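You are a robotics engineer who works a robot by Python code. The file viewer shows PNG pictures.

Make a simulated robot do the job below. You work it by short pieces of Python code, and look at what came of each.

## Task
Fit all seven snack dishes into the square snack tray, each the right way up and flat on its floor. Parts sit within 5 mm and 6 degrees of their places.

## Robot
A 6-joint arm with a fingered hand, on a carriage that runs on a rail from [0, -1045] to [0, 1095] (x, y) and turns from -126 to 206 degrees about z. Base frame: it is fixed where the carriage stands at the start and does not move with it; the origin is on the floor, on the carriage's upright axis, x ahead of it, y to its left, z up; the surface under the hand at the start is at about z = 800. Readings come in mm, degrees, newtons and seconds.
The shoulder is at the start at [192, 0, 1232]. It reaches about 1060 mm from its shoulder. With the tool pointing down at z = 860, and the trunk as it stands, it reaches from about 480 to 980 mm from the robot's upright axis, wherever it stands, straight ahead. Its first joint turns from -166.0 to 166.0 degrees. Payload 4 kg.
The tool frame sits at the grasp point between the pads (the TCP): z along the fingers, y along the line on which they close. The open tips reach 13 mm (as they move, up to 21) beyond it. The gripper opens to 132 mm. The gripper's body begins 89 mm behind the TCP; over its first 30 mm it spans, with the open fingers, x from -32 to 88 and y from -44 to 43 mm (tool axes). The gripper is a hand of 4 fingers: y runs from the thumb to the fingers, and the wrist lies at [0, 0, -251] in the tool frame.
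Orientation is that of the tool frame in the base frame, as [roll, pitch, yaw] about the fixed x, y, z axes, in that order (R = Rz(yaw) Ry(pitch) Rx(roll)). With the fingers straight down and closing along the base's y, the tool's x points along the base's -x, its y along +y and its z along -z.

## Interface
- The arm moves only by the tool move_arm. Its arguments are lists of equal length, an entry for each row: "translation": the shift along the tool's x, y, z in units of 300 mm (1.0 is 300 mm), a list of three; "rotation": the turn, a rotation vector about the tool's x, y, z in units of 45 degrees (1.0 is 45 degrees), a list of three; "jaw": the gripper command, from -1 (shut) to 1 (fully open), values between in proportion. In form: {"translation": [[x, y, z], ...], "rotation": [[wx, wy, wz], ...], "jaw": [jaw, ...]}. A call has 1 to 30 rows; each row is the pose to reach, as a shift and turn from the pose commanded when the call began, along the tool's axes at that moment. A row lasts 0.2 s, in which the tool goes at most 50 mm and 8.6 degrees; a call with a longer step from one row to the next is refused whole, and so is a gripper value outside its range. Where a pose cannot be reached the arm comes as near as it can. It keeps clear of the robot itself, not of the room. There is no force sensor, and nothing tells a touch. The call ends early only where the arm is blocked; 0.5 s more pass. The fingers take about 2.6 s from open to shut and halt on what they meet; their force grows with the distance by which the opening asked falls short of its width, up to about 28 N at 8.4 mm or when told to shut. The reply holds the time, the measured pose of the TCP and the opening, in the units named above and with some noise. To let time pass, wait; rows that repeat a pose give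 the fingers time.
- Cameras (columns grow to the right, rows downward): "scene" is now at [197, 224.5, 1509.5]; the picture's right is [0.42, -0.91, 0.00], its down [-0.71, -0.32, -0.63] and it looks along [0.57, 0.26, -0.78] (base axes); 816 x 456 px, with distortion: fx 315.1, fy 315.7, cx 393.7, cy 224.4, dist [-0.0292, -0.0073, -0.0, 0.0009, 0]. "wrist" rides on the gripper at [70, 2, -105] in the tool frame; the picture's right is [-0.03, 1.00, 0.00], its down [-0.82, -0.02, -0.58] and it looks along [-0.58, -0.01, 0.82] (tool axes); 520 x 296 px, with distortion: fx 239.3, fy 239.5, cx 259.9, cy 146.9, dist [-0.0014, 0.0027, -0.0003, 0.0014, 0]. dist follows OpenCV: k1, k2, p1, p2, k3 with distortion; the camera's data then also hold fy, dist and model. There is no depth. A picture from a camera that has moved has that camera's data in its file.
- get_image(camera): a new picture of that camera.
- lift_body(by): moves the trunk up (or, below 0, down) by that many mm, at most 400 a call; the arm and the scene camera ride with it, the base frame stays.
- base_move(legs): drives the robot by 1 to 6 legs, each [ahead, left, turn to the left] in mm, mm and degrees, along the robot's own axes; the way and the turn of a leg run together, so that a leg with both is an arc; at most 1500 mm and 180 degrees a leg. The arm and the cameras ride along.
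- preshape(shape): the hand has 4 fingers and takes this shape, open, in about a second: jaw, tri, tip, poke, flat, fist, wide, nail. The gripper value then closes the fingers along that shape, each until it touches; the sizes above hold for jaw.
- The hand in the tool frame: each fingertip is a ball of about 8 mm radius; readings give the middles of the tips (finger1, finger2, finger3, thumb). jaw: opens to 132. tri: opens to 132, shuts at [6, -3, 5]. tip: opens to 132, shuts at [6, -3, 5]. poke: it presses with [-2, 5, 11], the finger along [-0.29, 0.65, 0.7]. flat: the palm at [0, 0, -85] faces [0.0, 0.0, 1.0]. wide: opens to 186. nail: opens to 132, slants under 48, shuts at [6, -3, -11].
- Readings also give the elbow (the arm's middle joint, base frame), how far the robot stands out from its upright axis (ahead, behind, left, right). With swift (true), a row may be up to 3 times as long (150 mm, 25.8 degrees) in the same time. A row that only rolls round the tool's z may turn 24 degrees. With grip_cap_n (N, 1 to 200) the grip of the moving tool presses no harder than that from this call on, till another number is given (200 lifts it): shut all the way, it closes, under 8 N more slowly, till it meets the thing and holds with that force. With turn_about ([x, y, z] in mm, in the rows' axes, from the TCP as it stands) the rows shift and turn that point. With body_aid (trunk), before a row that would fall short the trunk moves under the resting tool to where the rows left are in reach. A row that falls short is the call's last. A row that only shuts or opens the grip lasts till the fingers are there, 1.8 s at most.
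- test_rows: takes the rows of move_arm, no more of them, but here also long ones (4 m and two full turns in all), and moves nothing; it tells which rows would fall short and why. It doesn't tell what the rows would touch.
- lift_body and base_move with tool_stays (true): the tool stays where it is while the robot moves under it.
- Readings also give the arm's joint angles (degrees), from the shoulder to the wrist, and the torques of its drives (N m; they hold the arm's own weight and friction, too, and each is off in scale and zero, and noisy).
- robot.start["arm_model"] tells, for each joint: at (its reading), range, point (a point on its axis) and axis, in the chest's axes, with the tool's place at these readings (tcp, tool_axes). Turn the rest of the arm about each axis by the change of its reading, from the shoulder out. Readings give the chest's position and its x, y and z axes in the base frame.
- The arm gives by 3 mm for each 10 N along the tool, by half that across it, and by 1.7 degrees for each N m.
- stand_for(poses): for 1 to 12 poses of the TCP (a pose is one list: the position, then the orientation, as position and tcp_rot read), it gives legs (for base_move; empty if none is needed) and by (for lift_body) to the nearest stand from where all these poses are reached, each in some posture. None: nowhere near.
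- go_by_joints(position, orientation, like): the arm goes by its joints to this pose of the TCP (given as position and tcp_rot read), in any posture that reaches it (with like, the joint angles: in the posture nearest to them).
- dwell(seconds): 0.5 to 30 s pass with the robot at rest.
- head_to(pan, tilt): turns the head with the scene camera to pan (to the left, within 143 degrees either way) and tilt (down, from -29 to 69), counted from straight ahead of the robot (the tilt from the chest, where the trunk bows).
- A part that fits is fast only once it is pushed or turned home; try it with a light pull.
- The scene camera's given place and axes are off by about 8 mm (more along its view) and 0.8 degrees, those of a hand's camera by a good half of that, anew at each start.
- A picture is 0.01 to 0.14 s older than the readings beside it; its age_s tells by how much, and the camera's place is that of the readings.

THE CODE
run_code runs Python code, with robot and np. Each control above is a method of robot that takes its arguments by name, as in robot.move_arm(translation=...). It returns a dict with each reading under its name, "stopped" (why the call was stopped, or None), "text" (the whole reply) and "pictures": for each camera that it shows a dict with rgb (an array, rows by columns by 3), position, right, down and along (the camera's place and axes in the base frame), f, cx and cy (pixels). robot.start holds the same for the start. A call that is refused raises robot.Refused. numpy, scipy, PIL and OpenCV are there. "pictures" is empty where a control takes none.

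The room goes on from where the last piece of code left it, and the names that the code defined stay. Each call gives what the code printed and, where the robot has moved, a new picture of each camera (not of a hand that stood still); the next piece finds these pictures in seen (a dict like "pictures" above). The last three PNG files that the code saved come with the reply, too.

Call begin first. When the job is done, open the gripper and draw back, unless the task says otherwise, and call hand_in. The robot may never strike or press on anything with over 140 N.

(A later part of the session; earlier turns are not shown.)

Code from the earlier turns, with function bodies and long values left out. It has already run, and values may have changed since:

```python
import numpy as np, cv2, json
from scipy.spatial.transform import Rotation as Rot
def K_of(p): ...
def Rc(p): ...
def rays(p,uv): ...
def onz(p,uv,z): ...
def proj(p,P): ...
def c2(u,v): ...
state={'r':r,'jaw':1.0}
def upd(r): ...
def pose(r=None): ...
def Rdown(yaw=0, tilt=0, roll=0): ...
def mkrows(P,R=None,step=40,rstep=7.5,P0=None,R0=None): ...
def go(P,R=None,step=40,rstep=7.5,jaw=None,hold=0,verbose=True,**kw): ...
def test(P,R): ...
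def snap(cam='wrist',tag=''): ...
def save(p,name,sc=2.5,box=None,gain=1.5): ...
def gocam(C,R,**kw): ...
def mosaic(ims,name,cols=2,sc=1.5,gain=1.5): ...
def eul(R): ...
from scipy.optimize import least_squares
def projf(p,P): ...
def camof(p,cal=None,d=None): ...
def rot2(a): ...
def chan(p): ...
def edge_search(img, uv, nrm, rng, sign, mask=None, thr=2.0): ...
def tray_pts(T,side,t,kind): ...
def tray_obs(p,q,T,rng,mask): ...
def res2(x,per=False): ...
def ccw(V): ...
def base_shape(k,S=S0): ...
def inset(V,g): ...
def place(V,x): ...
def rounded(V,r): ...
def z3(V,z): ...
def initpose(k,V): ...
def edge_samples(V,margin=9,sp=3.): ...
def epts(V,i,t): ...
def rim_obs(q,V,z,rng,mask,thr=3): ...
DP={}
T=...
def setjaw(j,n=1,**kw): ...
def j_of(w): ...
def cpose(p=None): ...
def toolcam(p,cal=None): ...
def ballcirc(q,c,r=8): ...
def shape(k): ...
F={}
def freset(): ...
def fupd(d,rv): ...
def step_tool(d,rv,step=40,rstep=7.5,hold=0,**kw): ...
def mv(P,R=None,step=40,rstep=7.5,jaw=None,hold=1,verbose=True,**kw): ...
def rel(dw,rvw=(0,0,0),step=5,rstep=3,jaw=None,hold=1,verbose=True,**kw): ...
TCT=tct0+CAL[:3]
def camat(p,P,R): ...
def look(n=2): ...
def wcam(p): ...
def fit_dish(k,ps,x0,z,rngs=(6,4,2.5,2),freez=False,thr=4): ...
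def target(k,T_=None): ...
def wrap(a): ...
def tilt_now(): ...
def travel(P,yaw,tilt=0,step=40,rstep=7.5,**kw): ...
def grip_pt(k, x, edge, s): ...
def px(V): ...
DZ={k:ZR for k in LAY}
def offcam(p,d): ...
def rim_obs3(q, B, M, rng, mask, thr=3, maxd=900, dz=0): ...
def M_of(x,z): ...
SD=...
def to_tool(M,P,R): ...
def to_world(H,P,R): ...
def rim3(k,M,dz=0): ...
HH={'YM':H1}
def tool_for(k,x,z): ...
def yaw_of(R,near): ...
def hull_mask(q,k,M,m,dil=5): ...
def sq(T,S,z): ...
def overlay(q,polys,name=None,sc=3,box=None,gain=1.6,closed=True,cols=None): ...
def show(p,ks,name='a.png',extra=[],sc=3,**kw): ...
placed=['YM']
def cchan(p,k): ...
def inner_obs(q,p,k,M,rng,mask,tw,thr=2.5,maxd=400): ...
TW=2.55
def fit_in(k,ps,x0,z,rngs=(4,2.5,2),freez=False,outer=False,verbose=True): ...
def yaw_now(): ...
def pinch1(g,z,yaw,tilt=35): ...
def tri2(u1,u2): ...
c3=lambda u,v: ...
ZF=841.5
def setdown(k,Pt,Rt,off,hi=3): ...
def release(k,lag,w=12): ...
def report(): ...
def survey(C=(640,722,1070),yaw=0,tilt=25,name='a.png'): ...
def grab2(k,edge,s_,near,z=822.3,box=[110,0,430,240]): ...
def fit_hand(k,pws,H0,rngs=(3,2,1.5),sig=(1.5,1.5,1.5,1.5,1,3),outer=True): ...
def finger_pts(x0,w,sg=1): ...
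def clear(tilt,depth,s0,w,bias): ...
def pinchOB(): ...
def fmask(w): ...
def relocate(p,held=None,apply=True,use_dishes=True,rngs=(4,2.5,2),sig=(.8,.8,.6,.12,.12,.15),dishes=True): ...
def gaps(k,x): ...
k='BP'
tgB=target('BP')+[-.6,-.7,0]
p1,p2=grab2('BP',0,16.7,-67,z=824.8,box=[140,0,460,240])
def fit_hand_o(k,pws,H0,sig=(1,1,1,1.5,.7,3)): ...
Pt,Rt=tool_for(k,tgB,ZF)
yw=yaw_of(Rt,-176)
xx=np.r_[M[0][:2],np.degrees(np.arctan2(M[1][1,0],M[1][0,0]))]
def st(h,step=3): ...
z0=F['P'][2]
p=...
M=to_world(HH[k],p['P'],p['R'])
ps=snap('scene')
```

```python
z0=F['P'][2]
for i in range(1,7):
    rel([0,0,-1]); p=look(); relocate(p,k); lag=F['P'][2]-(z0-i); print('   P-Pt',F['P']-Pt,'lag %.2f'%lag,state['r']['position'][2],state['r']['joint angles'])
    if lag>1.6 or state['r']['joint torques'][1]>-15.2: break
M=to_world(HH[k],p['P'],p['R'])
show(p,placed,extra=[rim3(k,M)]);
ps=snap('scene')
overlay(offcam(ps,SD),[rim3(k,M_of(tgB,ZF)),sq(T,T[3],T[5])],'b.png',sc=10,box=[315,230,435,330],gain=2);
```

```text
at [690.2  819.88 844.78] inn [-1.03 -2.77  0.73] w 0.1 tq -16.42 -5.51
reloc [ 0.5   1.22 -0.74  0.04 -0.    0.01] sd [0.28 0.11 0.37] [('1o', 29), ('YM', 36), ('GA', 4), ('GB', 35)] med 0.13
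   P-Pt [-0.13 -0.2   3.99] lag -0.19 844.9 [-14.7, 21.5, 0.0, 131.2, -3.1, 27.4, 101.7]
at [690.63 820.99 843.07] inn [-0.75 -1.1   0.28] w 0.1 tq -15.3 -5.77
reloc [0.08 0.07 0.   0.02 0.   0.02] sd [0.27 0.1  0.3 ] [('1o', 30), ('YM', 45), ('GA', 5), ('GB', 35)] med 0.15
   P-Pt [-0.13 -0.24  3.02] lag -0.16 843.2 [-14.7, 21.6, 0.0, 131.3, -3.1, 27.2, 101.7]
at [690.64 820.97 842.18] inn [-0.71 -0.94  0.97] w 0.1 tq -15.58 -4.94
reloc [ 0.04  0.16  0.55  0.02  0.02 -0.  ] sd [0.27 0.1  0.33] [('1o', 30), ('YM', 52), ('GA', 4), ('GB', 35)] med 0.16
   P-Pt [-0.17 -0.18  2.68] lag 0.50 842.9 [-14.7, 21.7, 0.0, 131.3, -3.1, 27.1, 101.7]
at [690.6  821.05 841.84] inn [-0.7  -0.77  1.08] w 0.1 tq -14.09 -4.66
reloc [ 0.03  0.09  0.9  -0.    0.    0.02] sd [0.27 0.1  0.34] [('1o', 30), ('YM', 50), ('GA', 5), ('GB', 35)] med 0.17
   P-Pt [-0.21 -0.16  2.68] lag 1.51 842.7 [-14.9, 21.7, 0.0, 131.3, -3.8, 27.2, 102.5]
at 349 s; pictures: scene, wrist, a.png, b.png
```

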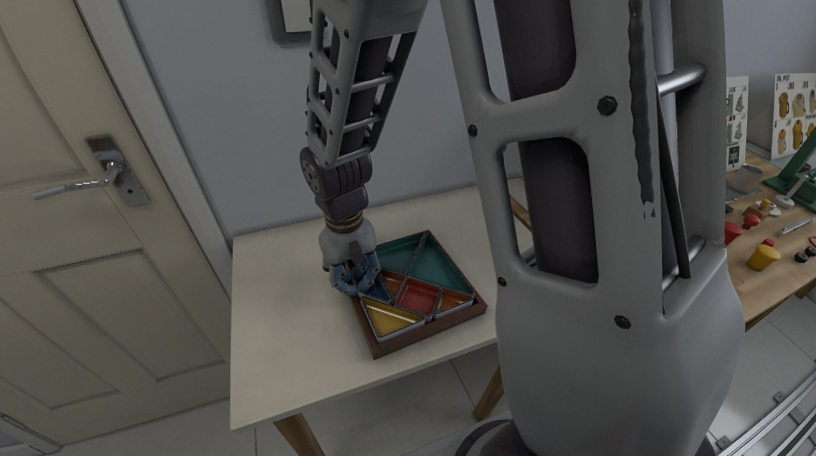

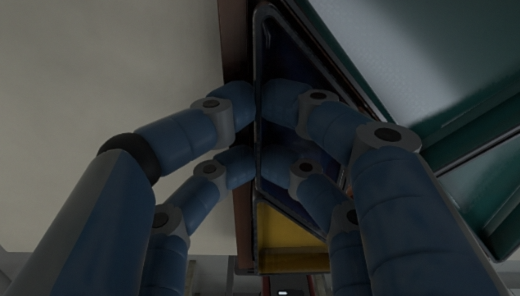

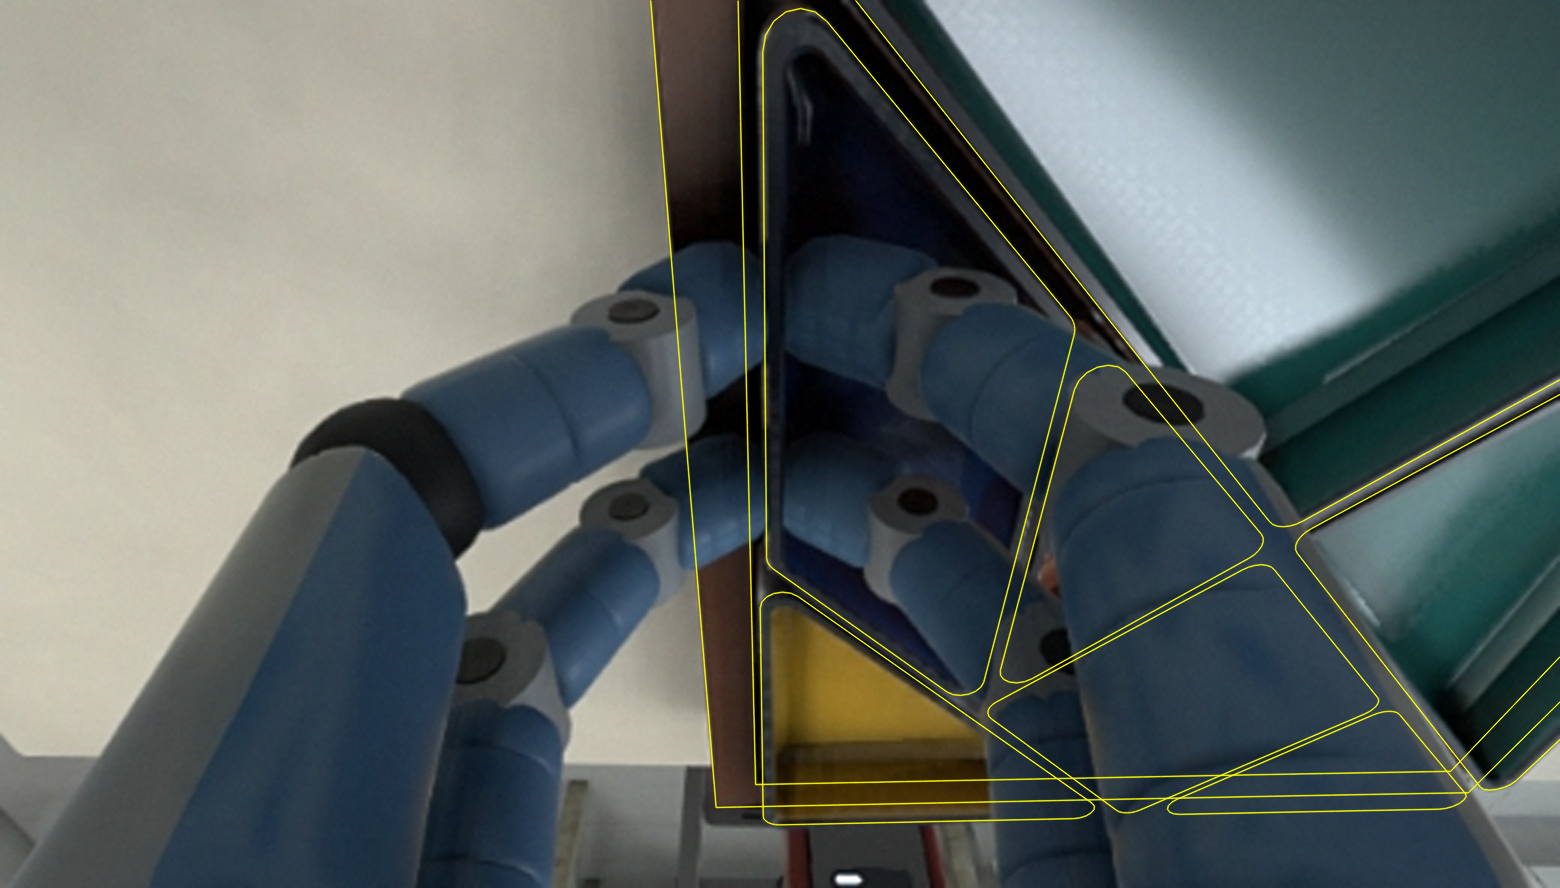

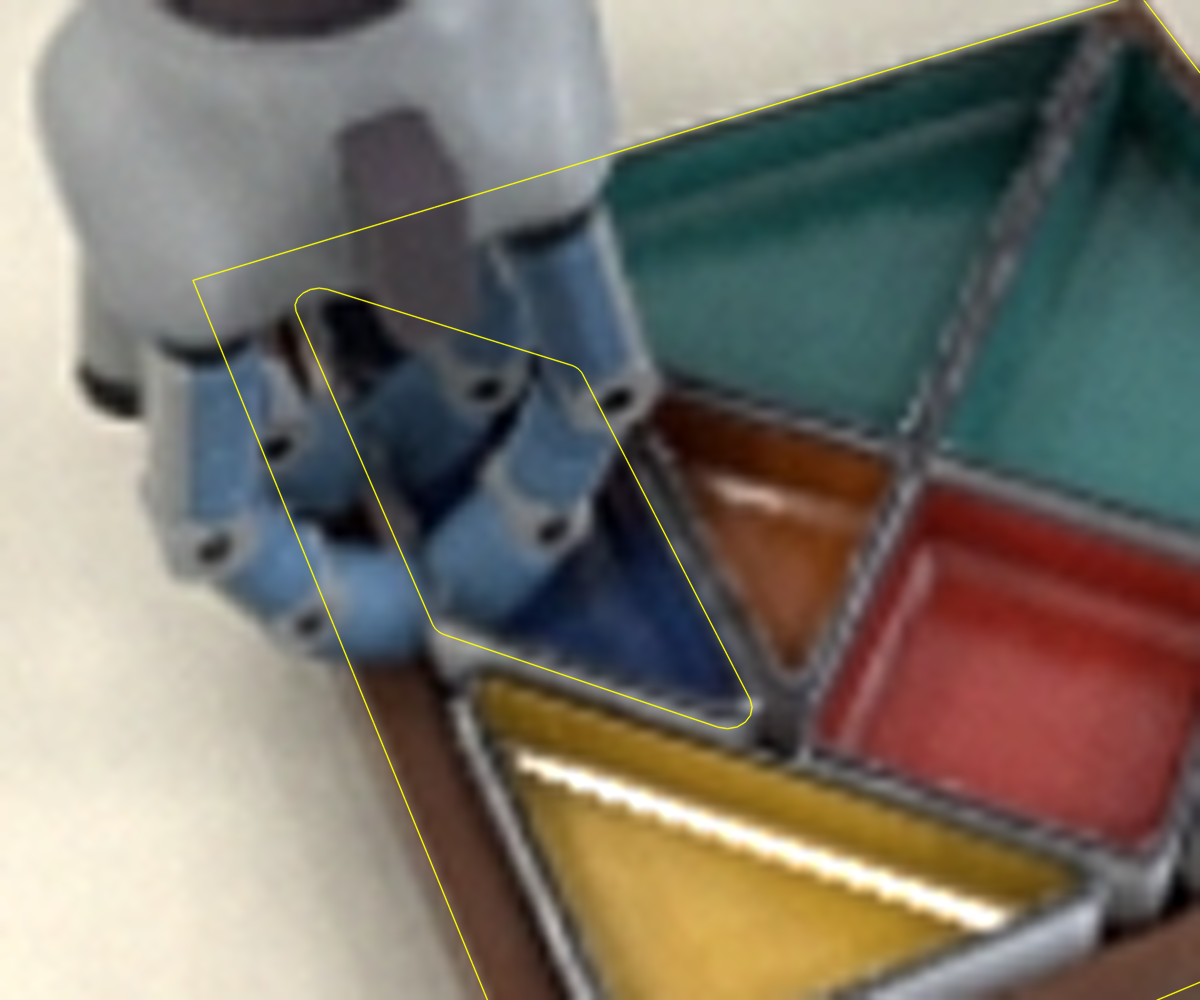

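```python
rel([0,0,2.0],step=1)
js=[j_of(w) for w in (1,2,3,4,5,6,8,10,10)]; state['jaw']=js[-1]
r=upd(robot.move_arm(translation=[[0,0,0]]*len(js),rotation=[[0,0,0]]*len(js),jaw=js)); print(r['width'],r['stopped'])
rel([0,0,24],step=6,verbose=False); rel([0,0,30],step=13,hold=2)
DP[k]=tgB.copy(); DZ[k]=ZF; placed.append(k)
p=survey(C=(660,722,1075),tilt=30)
save(p,'b.png',4,box=[120,0,400,260],gain=2)
```

```text
at [690.49 821.   844.63] inn [-1.34 -1.35 -1.07] w 0.1 tq -14.99 -5.42
12.0 None
at [689.87 818.56 898.15] inn [-0.59 -2.94 -0.38] w 9.7 tq -14.04 -7.04
at [665.56 720.11 956.16] err [-0.55  0.85  0.36] rot 0.21 w 130.9 tq -17.86 t 362.6
joints [0.5, 21.9, 0.0, 113.0, -0.1, 75.3, -90.5]
reloc [-0.13  0.49  0.41 -0.   -0.02  0.03] sd [0.29 0.3  0.12] [('0o', 60), ('1o', 57), ('2o', 60), ('3o', 60)] med 0.08
YM [594.26 784.03  49.73 841.5 ] n [array([29, 24, 24])] med 0.17 chg [-0.07 -0.1   0.55]
OA [587.42 665.75 -85.63 841.5 ] n [array([23, 15, 14])] med 0.14 chg [0.07 0.15 0.13]
RS [ 615.75  718.39 -131.38  841.5 ] n [array([17, 17, 17, 16])] med 0.09 chg [-0.15  0.05 -0.09]
GA [672.95 654.07   3.94 841.5 ] n [array([56, 35, 38])] med 0.39 chg [-0.12 -0.11 -0.05]
GB [734.99 726.61  94.28 841.5 ] n [array([56, 38, 38])] med 0.30 chg [-0.01  0.21 -0.02]
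OB [ 664.59  753.34 -175.44  841.5 ] n [array([23, 15, 15])] med 0.12 chg [ 0.01  0.24 -0.2 ]
BP [ 684.47  798.58 -174.53  841.5 ] n [array([25, 15, 21, 15])] med 0.15 chg [-1.36  0.55  1.33]
YM off place [-1.16  0.26  0.59]
OA off place [ 0.21 -0.22  0.23]
RS off place [-1.16  0.04 -0.53]
GA off place [ 1.24 -1.28 -0.21]
GB off place [ 1.49 -0.19  0.14]
OB off place [ 0.13 -1.94  0.41]
BP off place [-1.96 -0.15  1.33]
at 363 s; pictures: scene, wrist, a.png, b.png
```

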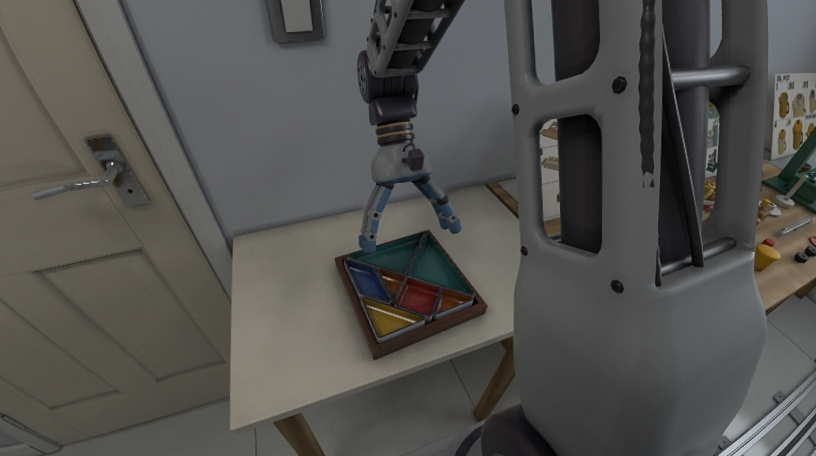

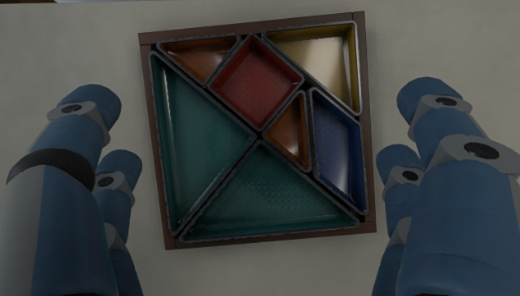

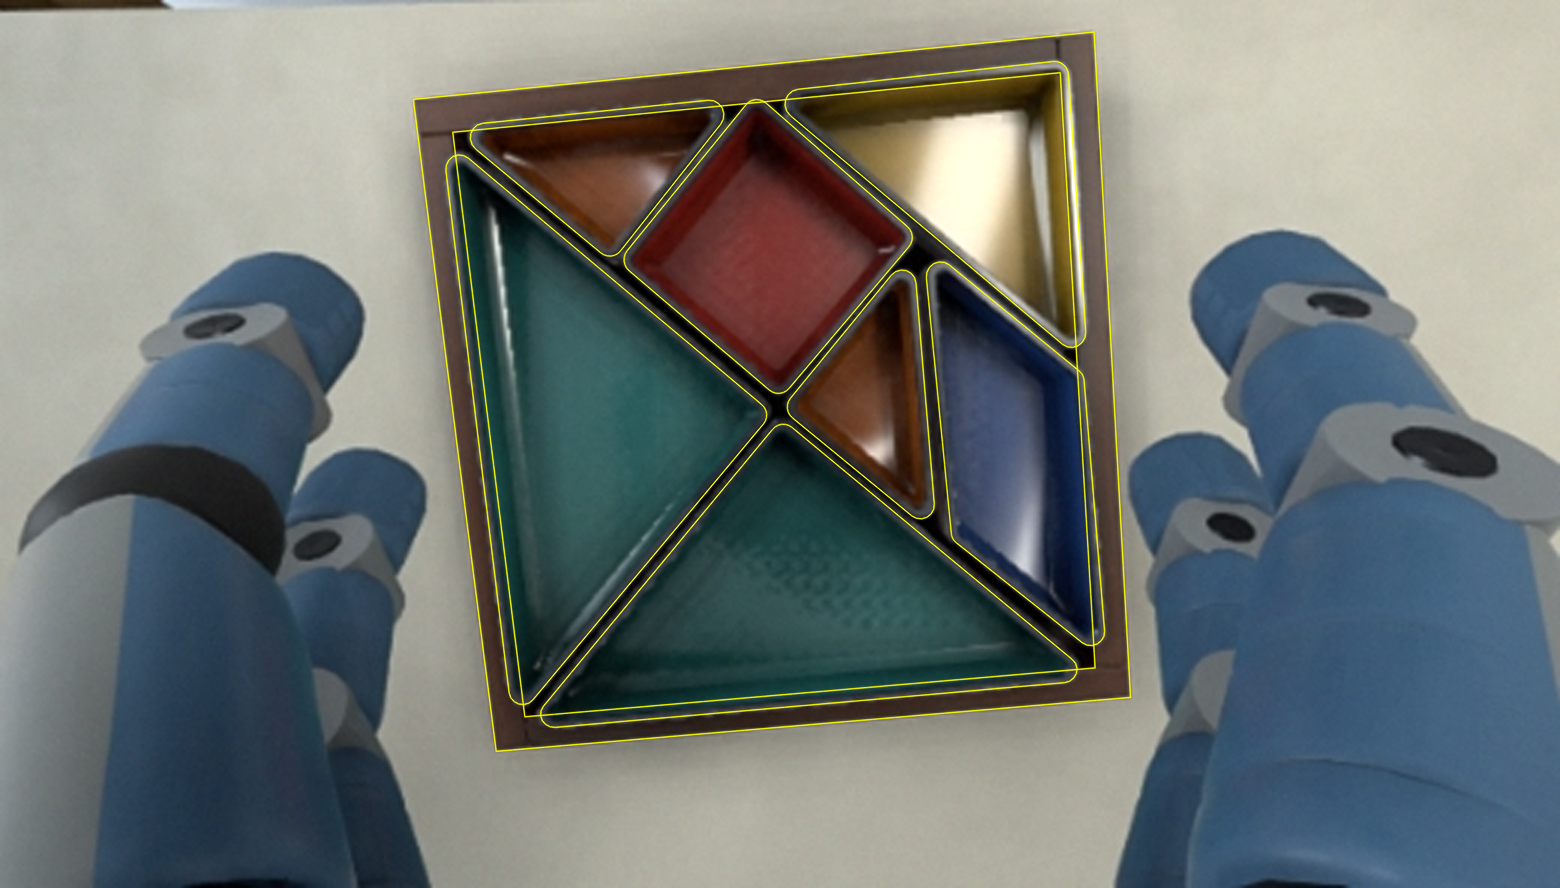

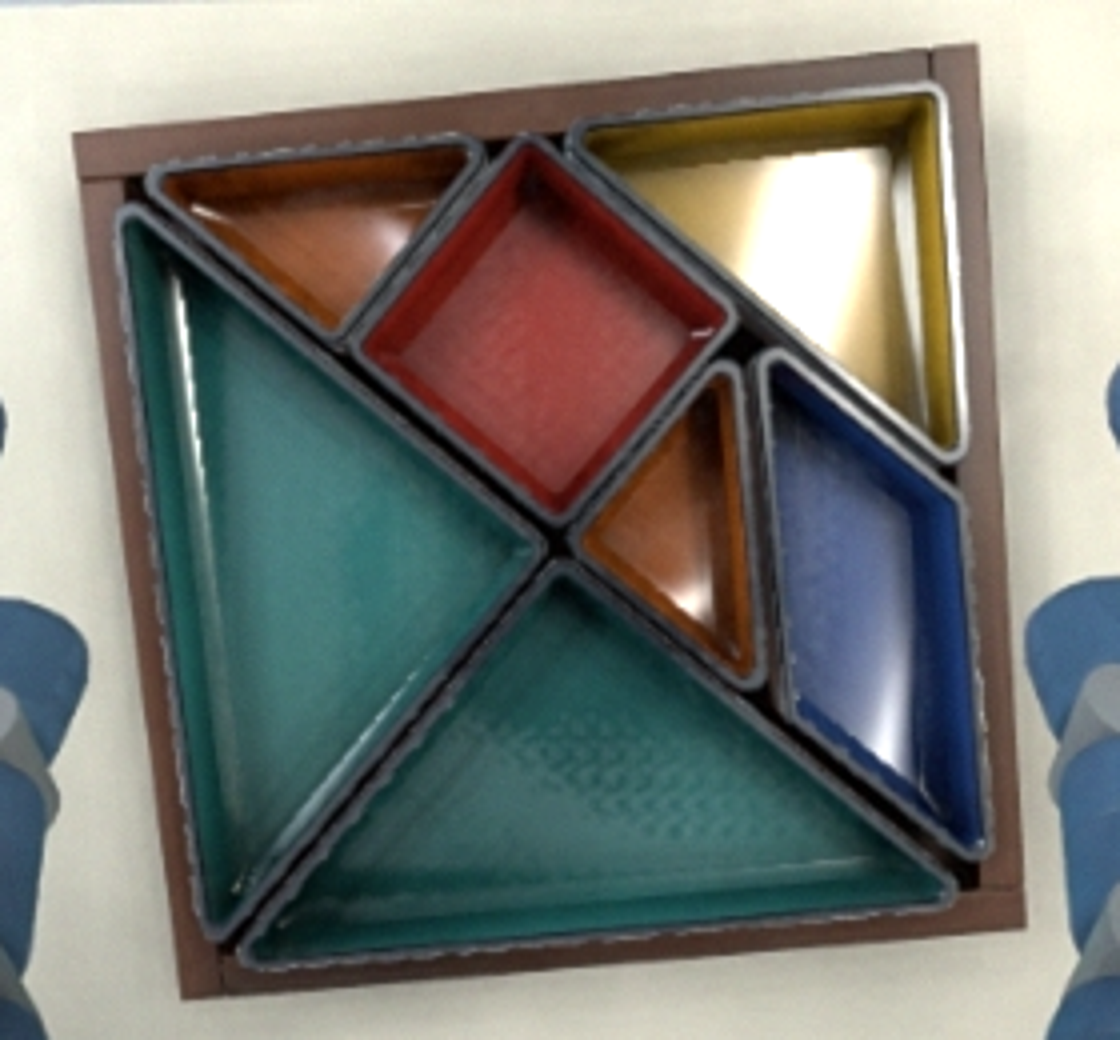

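```python
ps_=[p]; ims=[]
for yaw in (-90,-180,-135):
    R=Rdown(yaw,0); C=np.array([667,722,0])+R[:,0]*165; C[2]=1045
    travel(C-R@TCT,yaw,0,hold=2); pp=look(); relocate(pp,use_dishes=False); ps_.append(pp); ims.append(show(pp,placed,None,sc=2))
for k in placed:
    M0=M_of(DP[k],ZF); d=np.zeros(6)
    def MM(d): return M0[0]+d[:3],Rot.from_rotvec(np.radians(d[3:])).as_matrix()@M0[1]
    for rng in (2.5,2):
        ob=[(wcam(pp),inner_obs(wcam(pp),pp,k,MM(d),rng,pp['mask'],TW)) for pp in ps_]; ob=[o for o in ob if o[1] is not None]
        f=least_squares(lambda d:np.concatenate([d/10]+[((projf(q,o[0]@MM(d)[1].T+MM(d)[0])-o[1])*o[2]).sum(1) for q,o in ob]),d,loss='soft_l1',f_scale=.4); d=f.x
    print(k,'rim z %.1f'%(ZF+d[2]),'tilt',d[3:5],'off place',DP[k][:2]+d[:2]-target(k)[:2])
mosaic(ims,'a.png',2,.9,1)
```

```text
at [664.53 821.74 944.07] err [ 0.27 -0.37 -0.75] rot 0.29 w 130.9 tq -11.66 t 366.4
joints [-15.0, 7.5, 0.0, 130.4, -0.1, 42.4, 15.0]
reloc [-0.43 -0.06  0.23 -0.03  0.02  0.11] sd [0.37 0.63 0.21] [('0o', 60), ('2o', 60), ('3o', 4)] med 0.05
at [767.4  724.7  945.45] err [ 0.29 -0.04  0.62] rot 0.37 w 130.9 tq -16.43 t 369.5
joints [0.1, 17.3, 0.0, 116.0, 0.3, 46.5, 89.9]
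reloc [-0.02  0.4  -0.34  0.02  0.06  0.01] sd [0.8  0.38 0.23] [('1o', 60), ('3o', 60)] med 0.06
at [736.   794.22 944.34] err [ 0.15 -0.51 -0.49] rot 0.26 w 130.9 tq -14.8 t 371.4
joints [-9.2, 14.6, 0.0, 120.5, -0.3, 44.7, 54.3]
reloc [-0.    0.02  0.    0.   -0.    0.04] sd [0.8  0.27 0.6 ] [('1o', 51)] med 0.05
YM rim z 843.1 tilt [ 0.03 -0.56] off place [-0.72 -0.1 ]
OA rim z 844.0 tilt [ 2.06 -3.18] off place [0.83 0.87]
RS rim z 843.1 tilt [ 0.2  -0.85] off place [-1.04  0.15]
GA rim z 843.4 tilt [ 0.97 -0.14] off place [ 0.82 -0.9 ]
GB rim z 843.5 tilt [ 0.03 -0.09] off place [ 0.85 -0.4 ]
OB rim z 843.7 tilt [ 2.24 -1.04] off place [-0.37 -2.38]
BP rim z 843.5 tilt [-0.29 -0.34] off place [-2.48 -0.75]
at 371 s; pictures: scene, wrist, a.png
```

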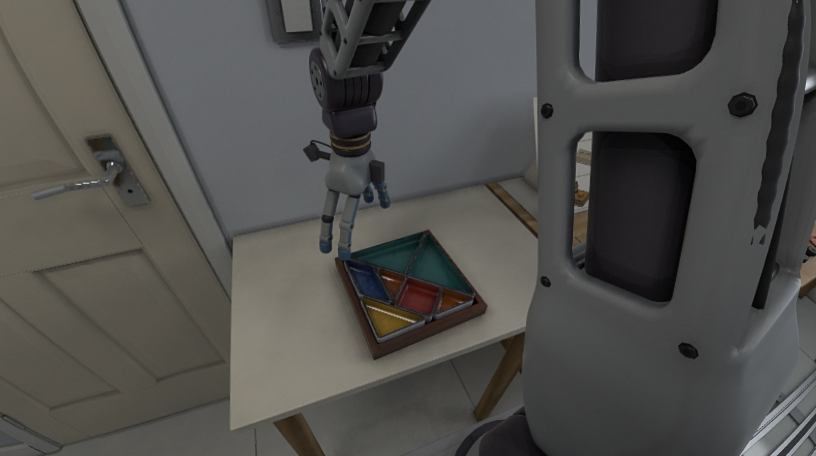

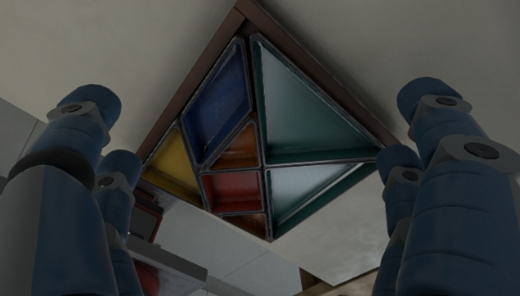

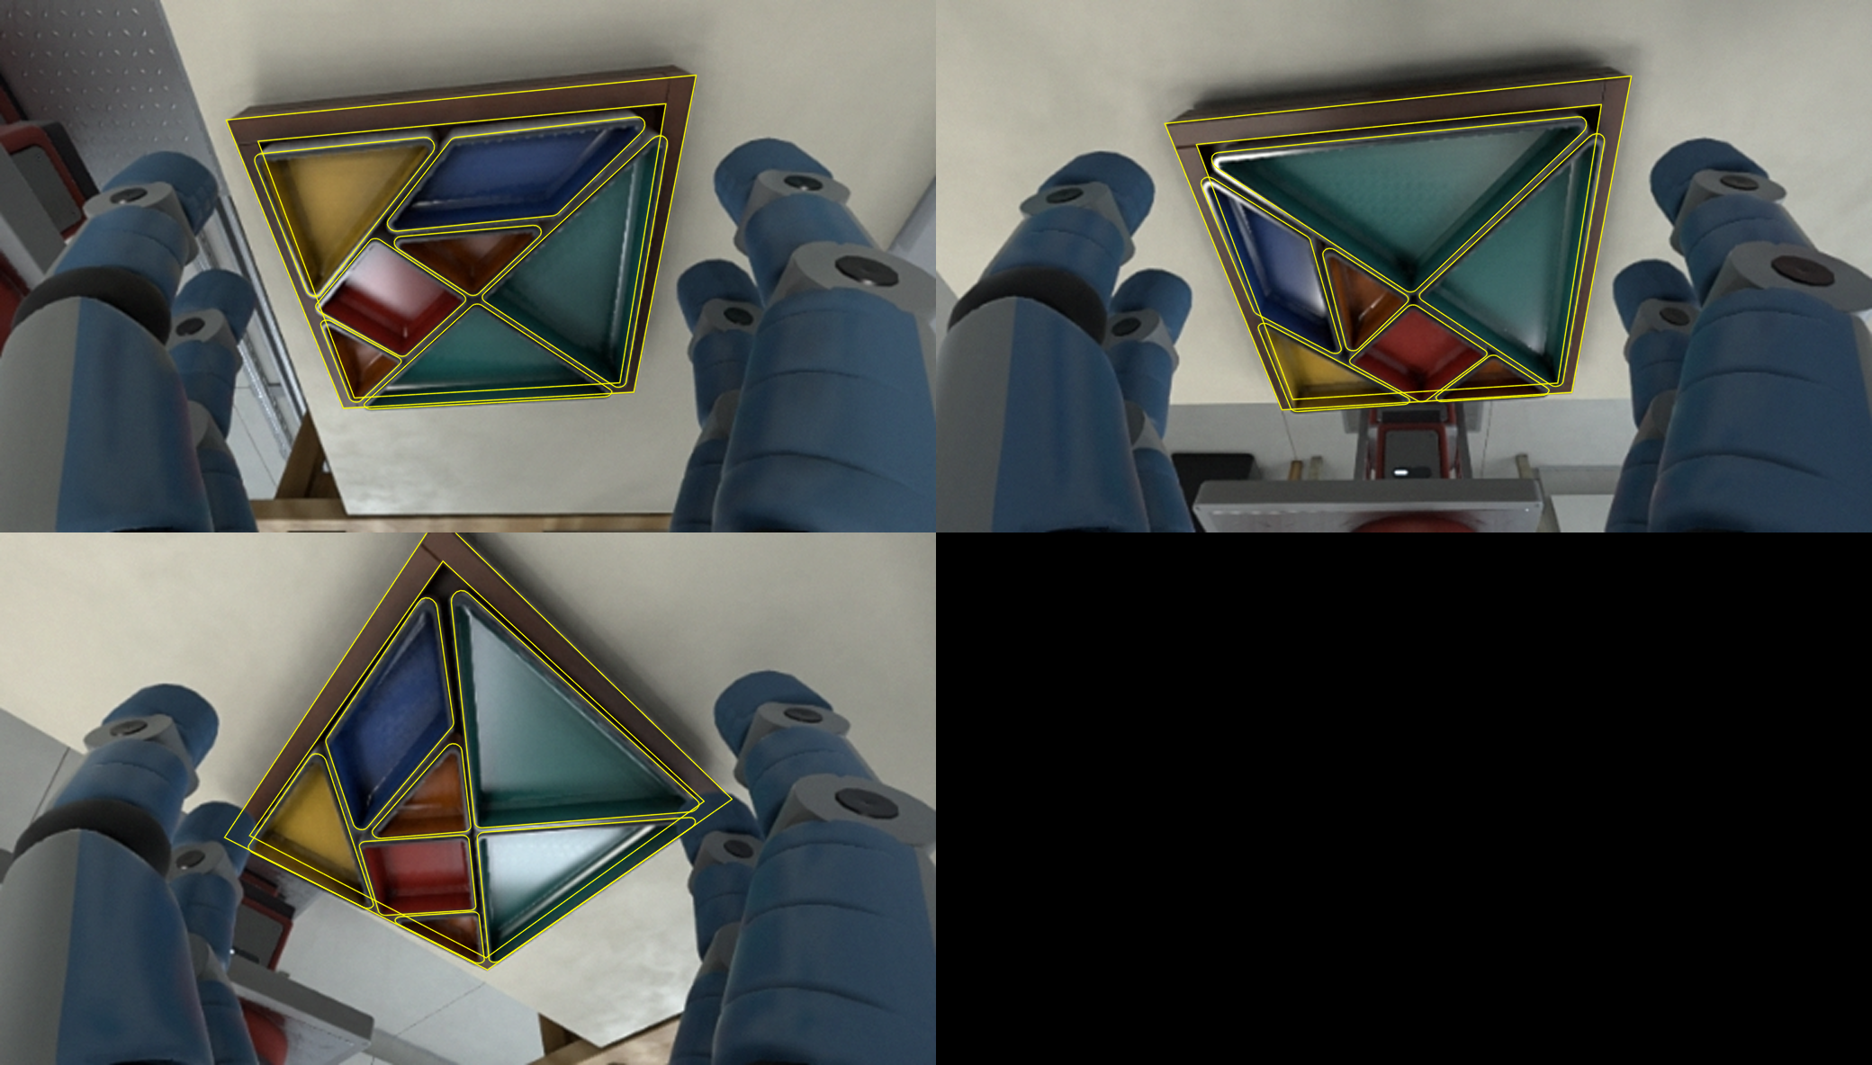

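```python
travel([690,700,1080],-20,0,jaw=1)
upd(robot.dwell(seconds=3)); print(state['r']['position'],state['r']['width'])
ps=snap('scene')
i0=overlay(offcam(ps,SD),[],sc=5,box=[320,215,500,370],gain=2)
i1=overlay(offcam(ps,SD),[rim3(k,M_of(DP[k],ZF)) for k in placed]+[sq(T,T[3],T[5])],sc=5,box=[320,215,500,370],gain=2)
mosaic([i0,i1],'a.png',2,1,1)
```

```text
at [ 689.45  700.13 1079.59] err [-0.55  0.13 -0.41] rot 0.26 w 130.9 tq -9.51 t 375.9
joints [3.4, -1.0, 0.0, 116.6, -0.2, 64.4, -73.5]
[689.6, 700.3, 1079.6] 130.9
at 379 s; pictures: scene, wrist, a.png
```

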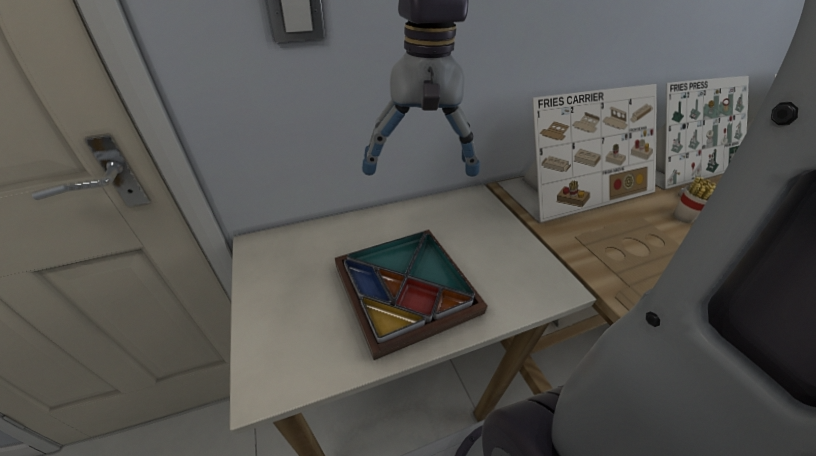

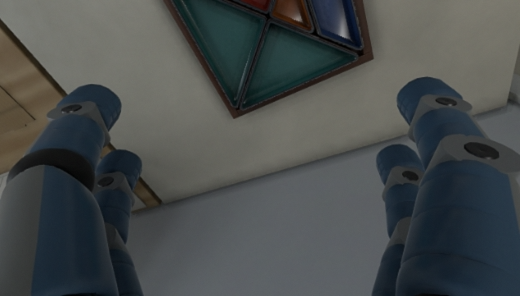

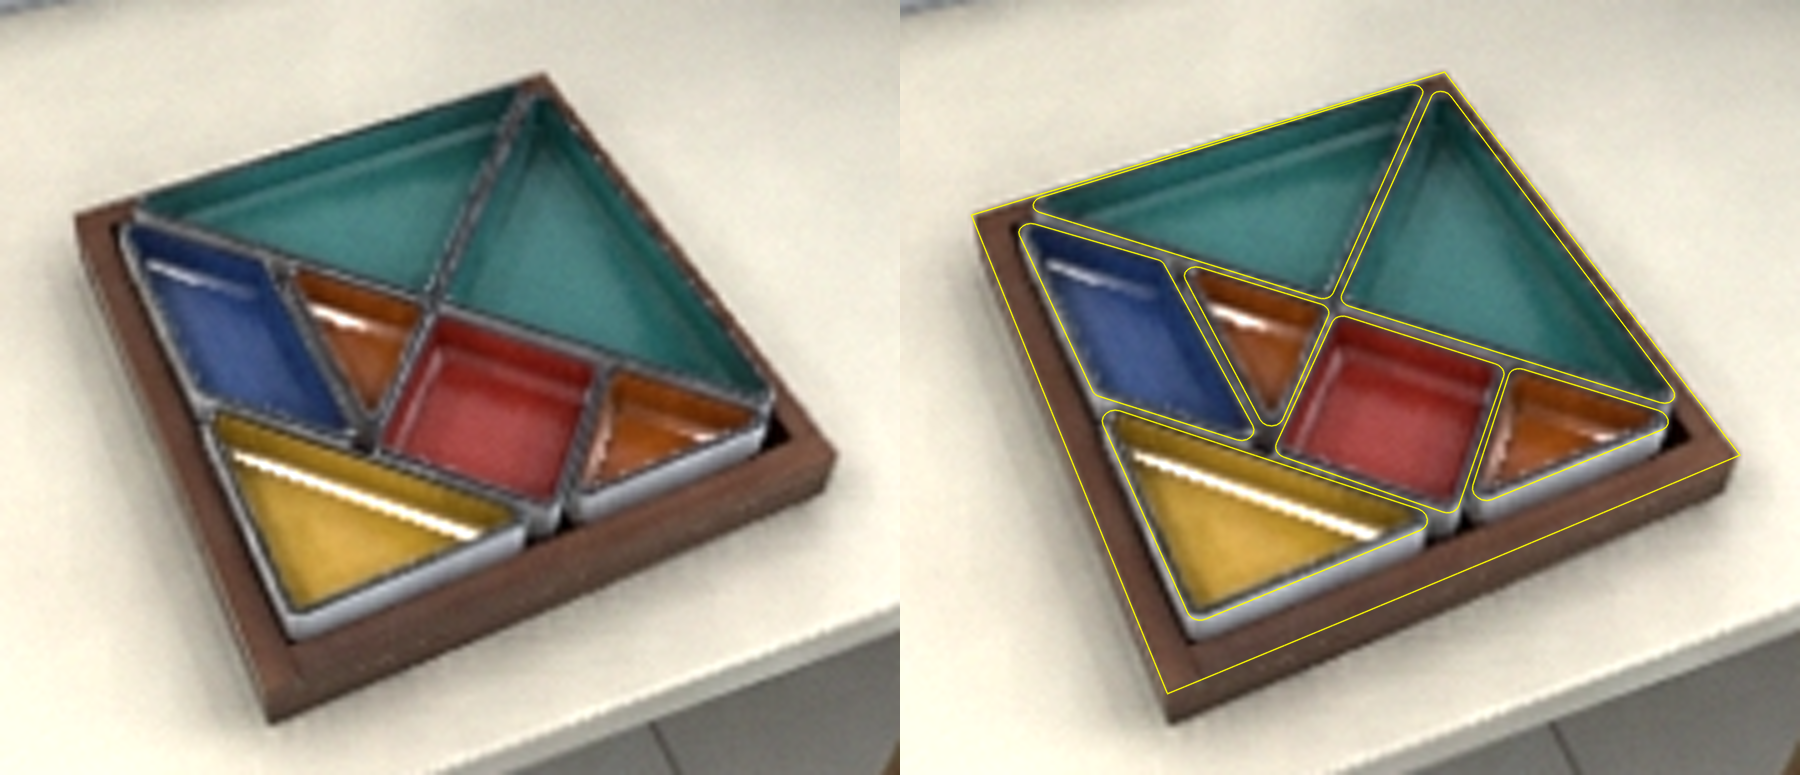

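Request:
hand_in()

```text
Handed in.
```

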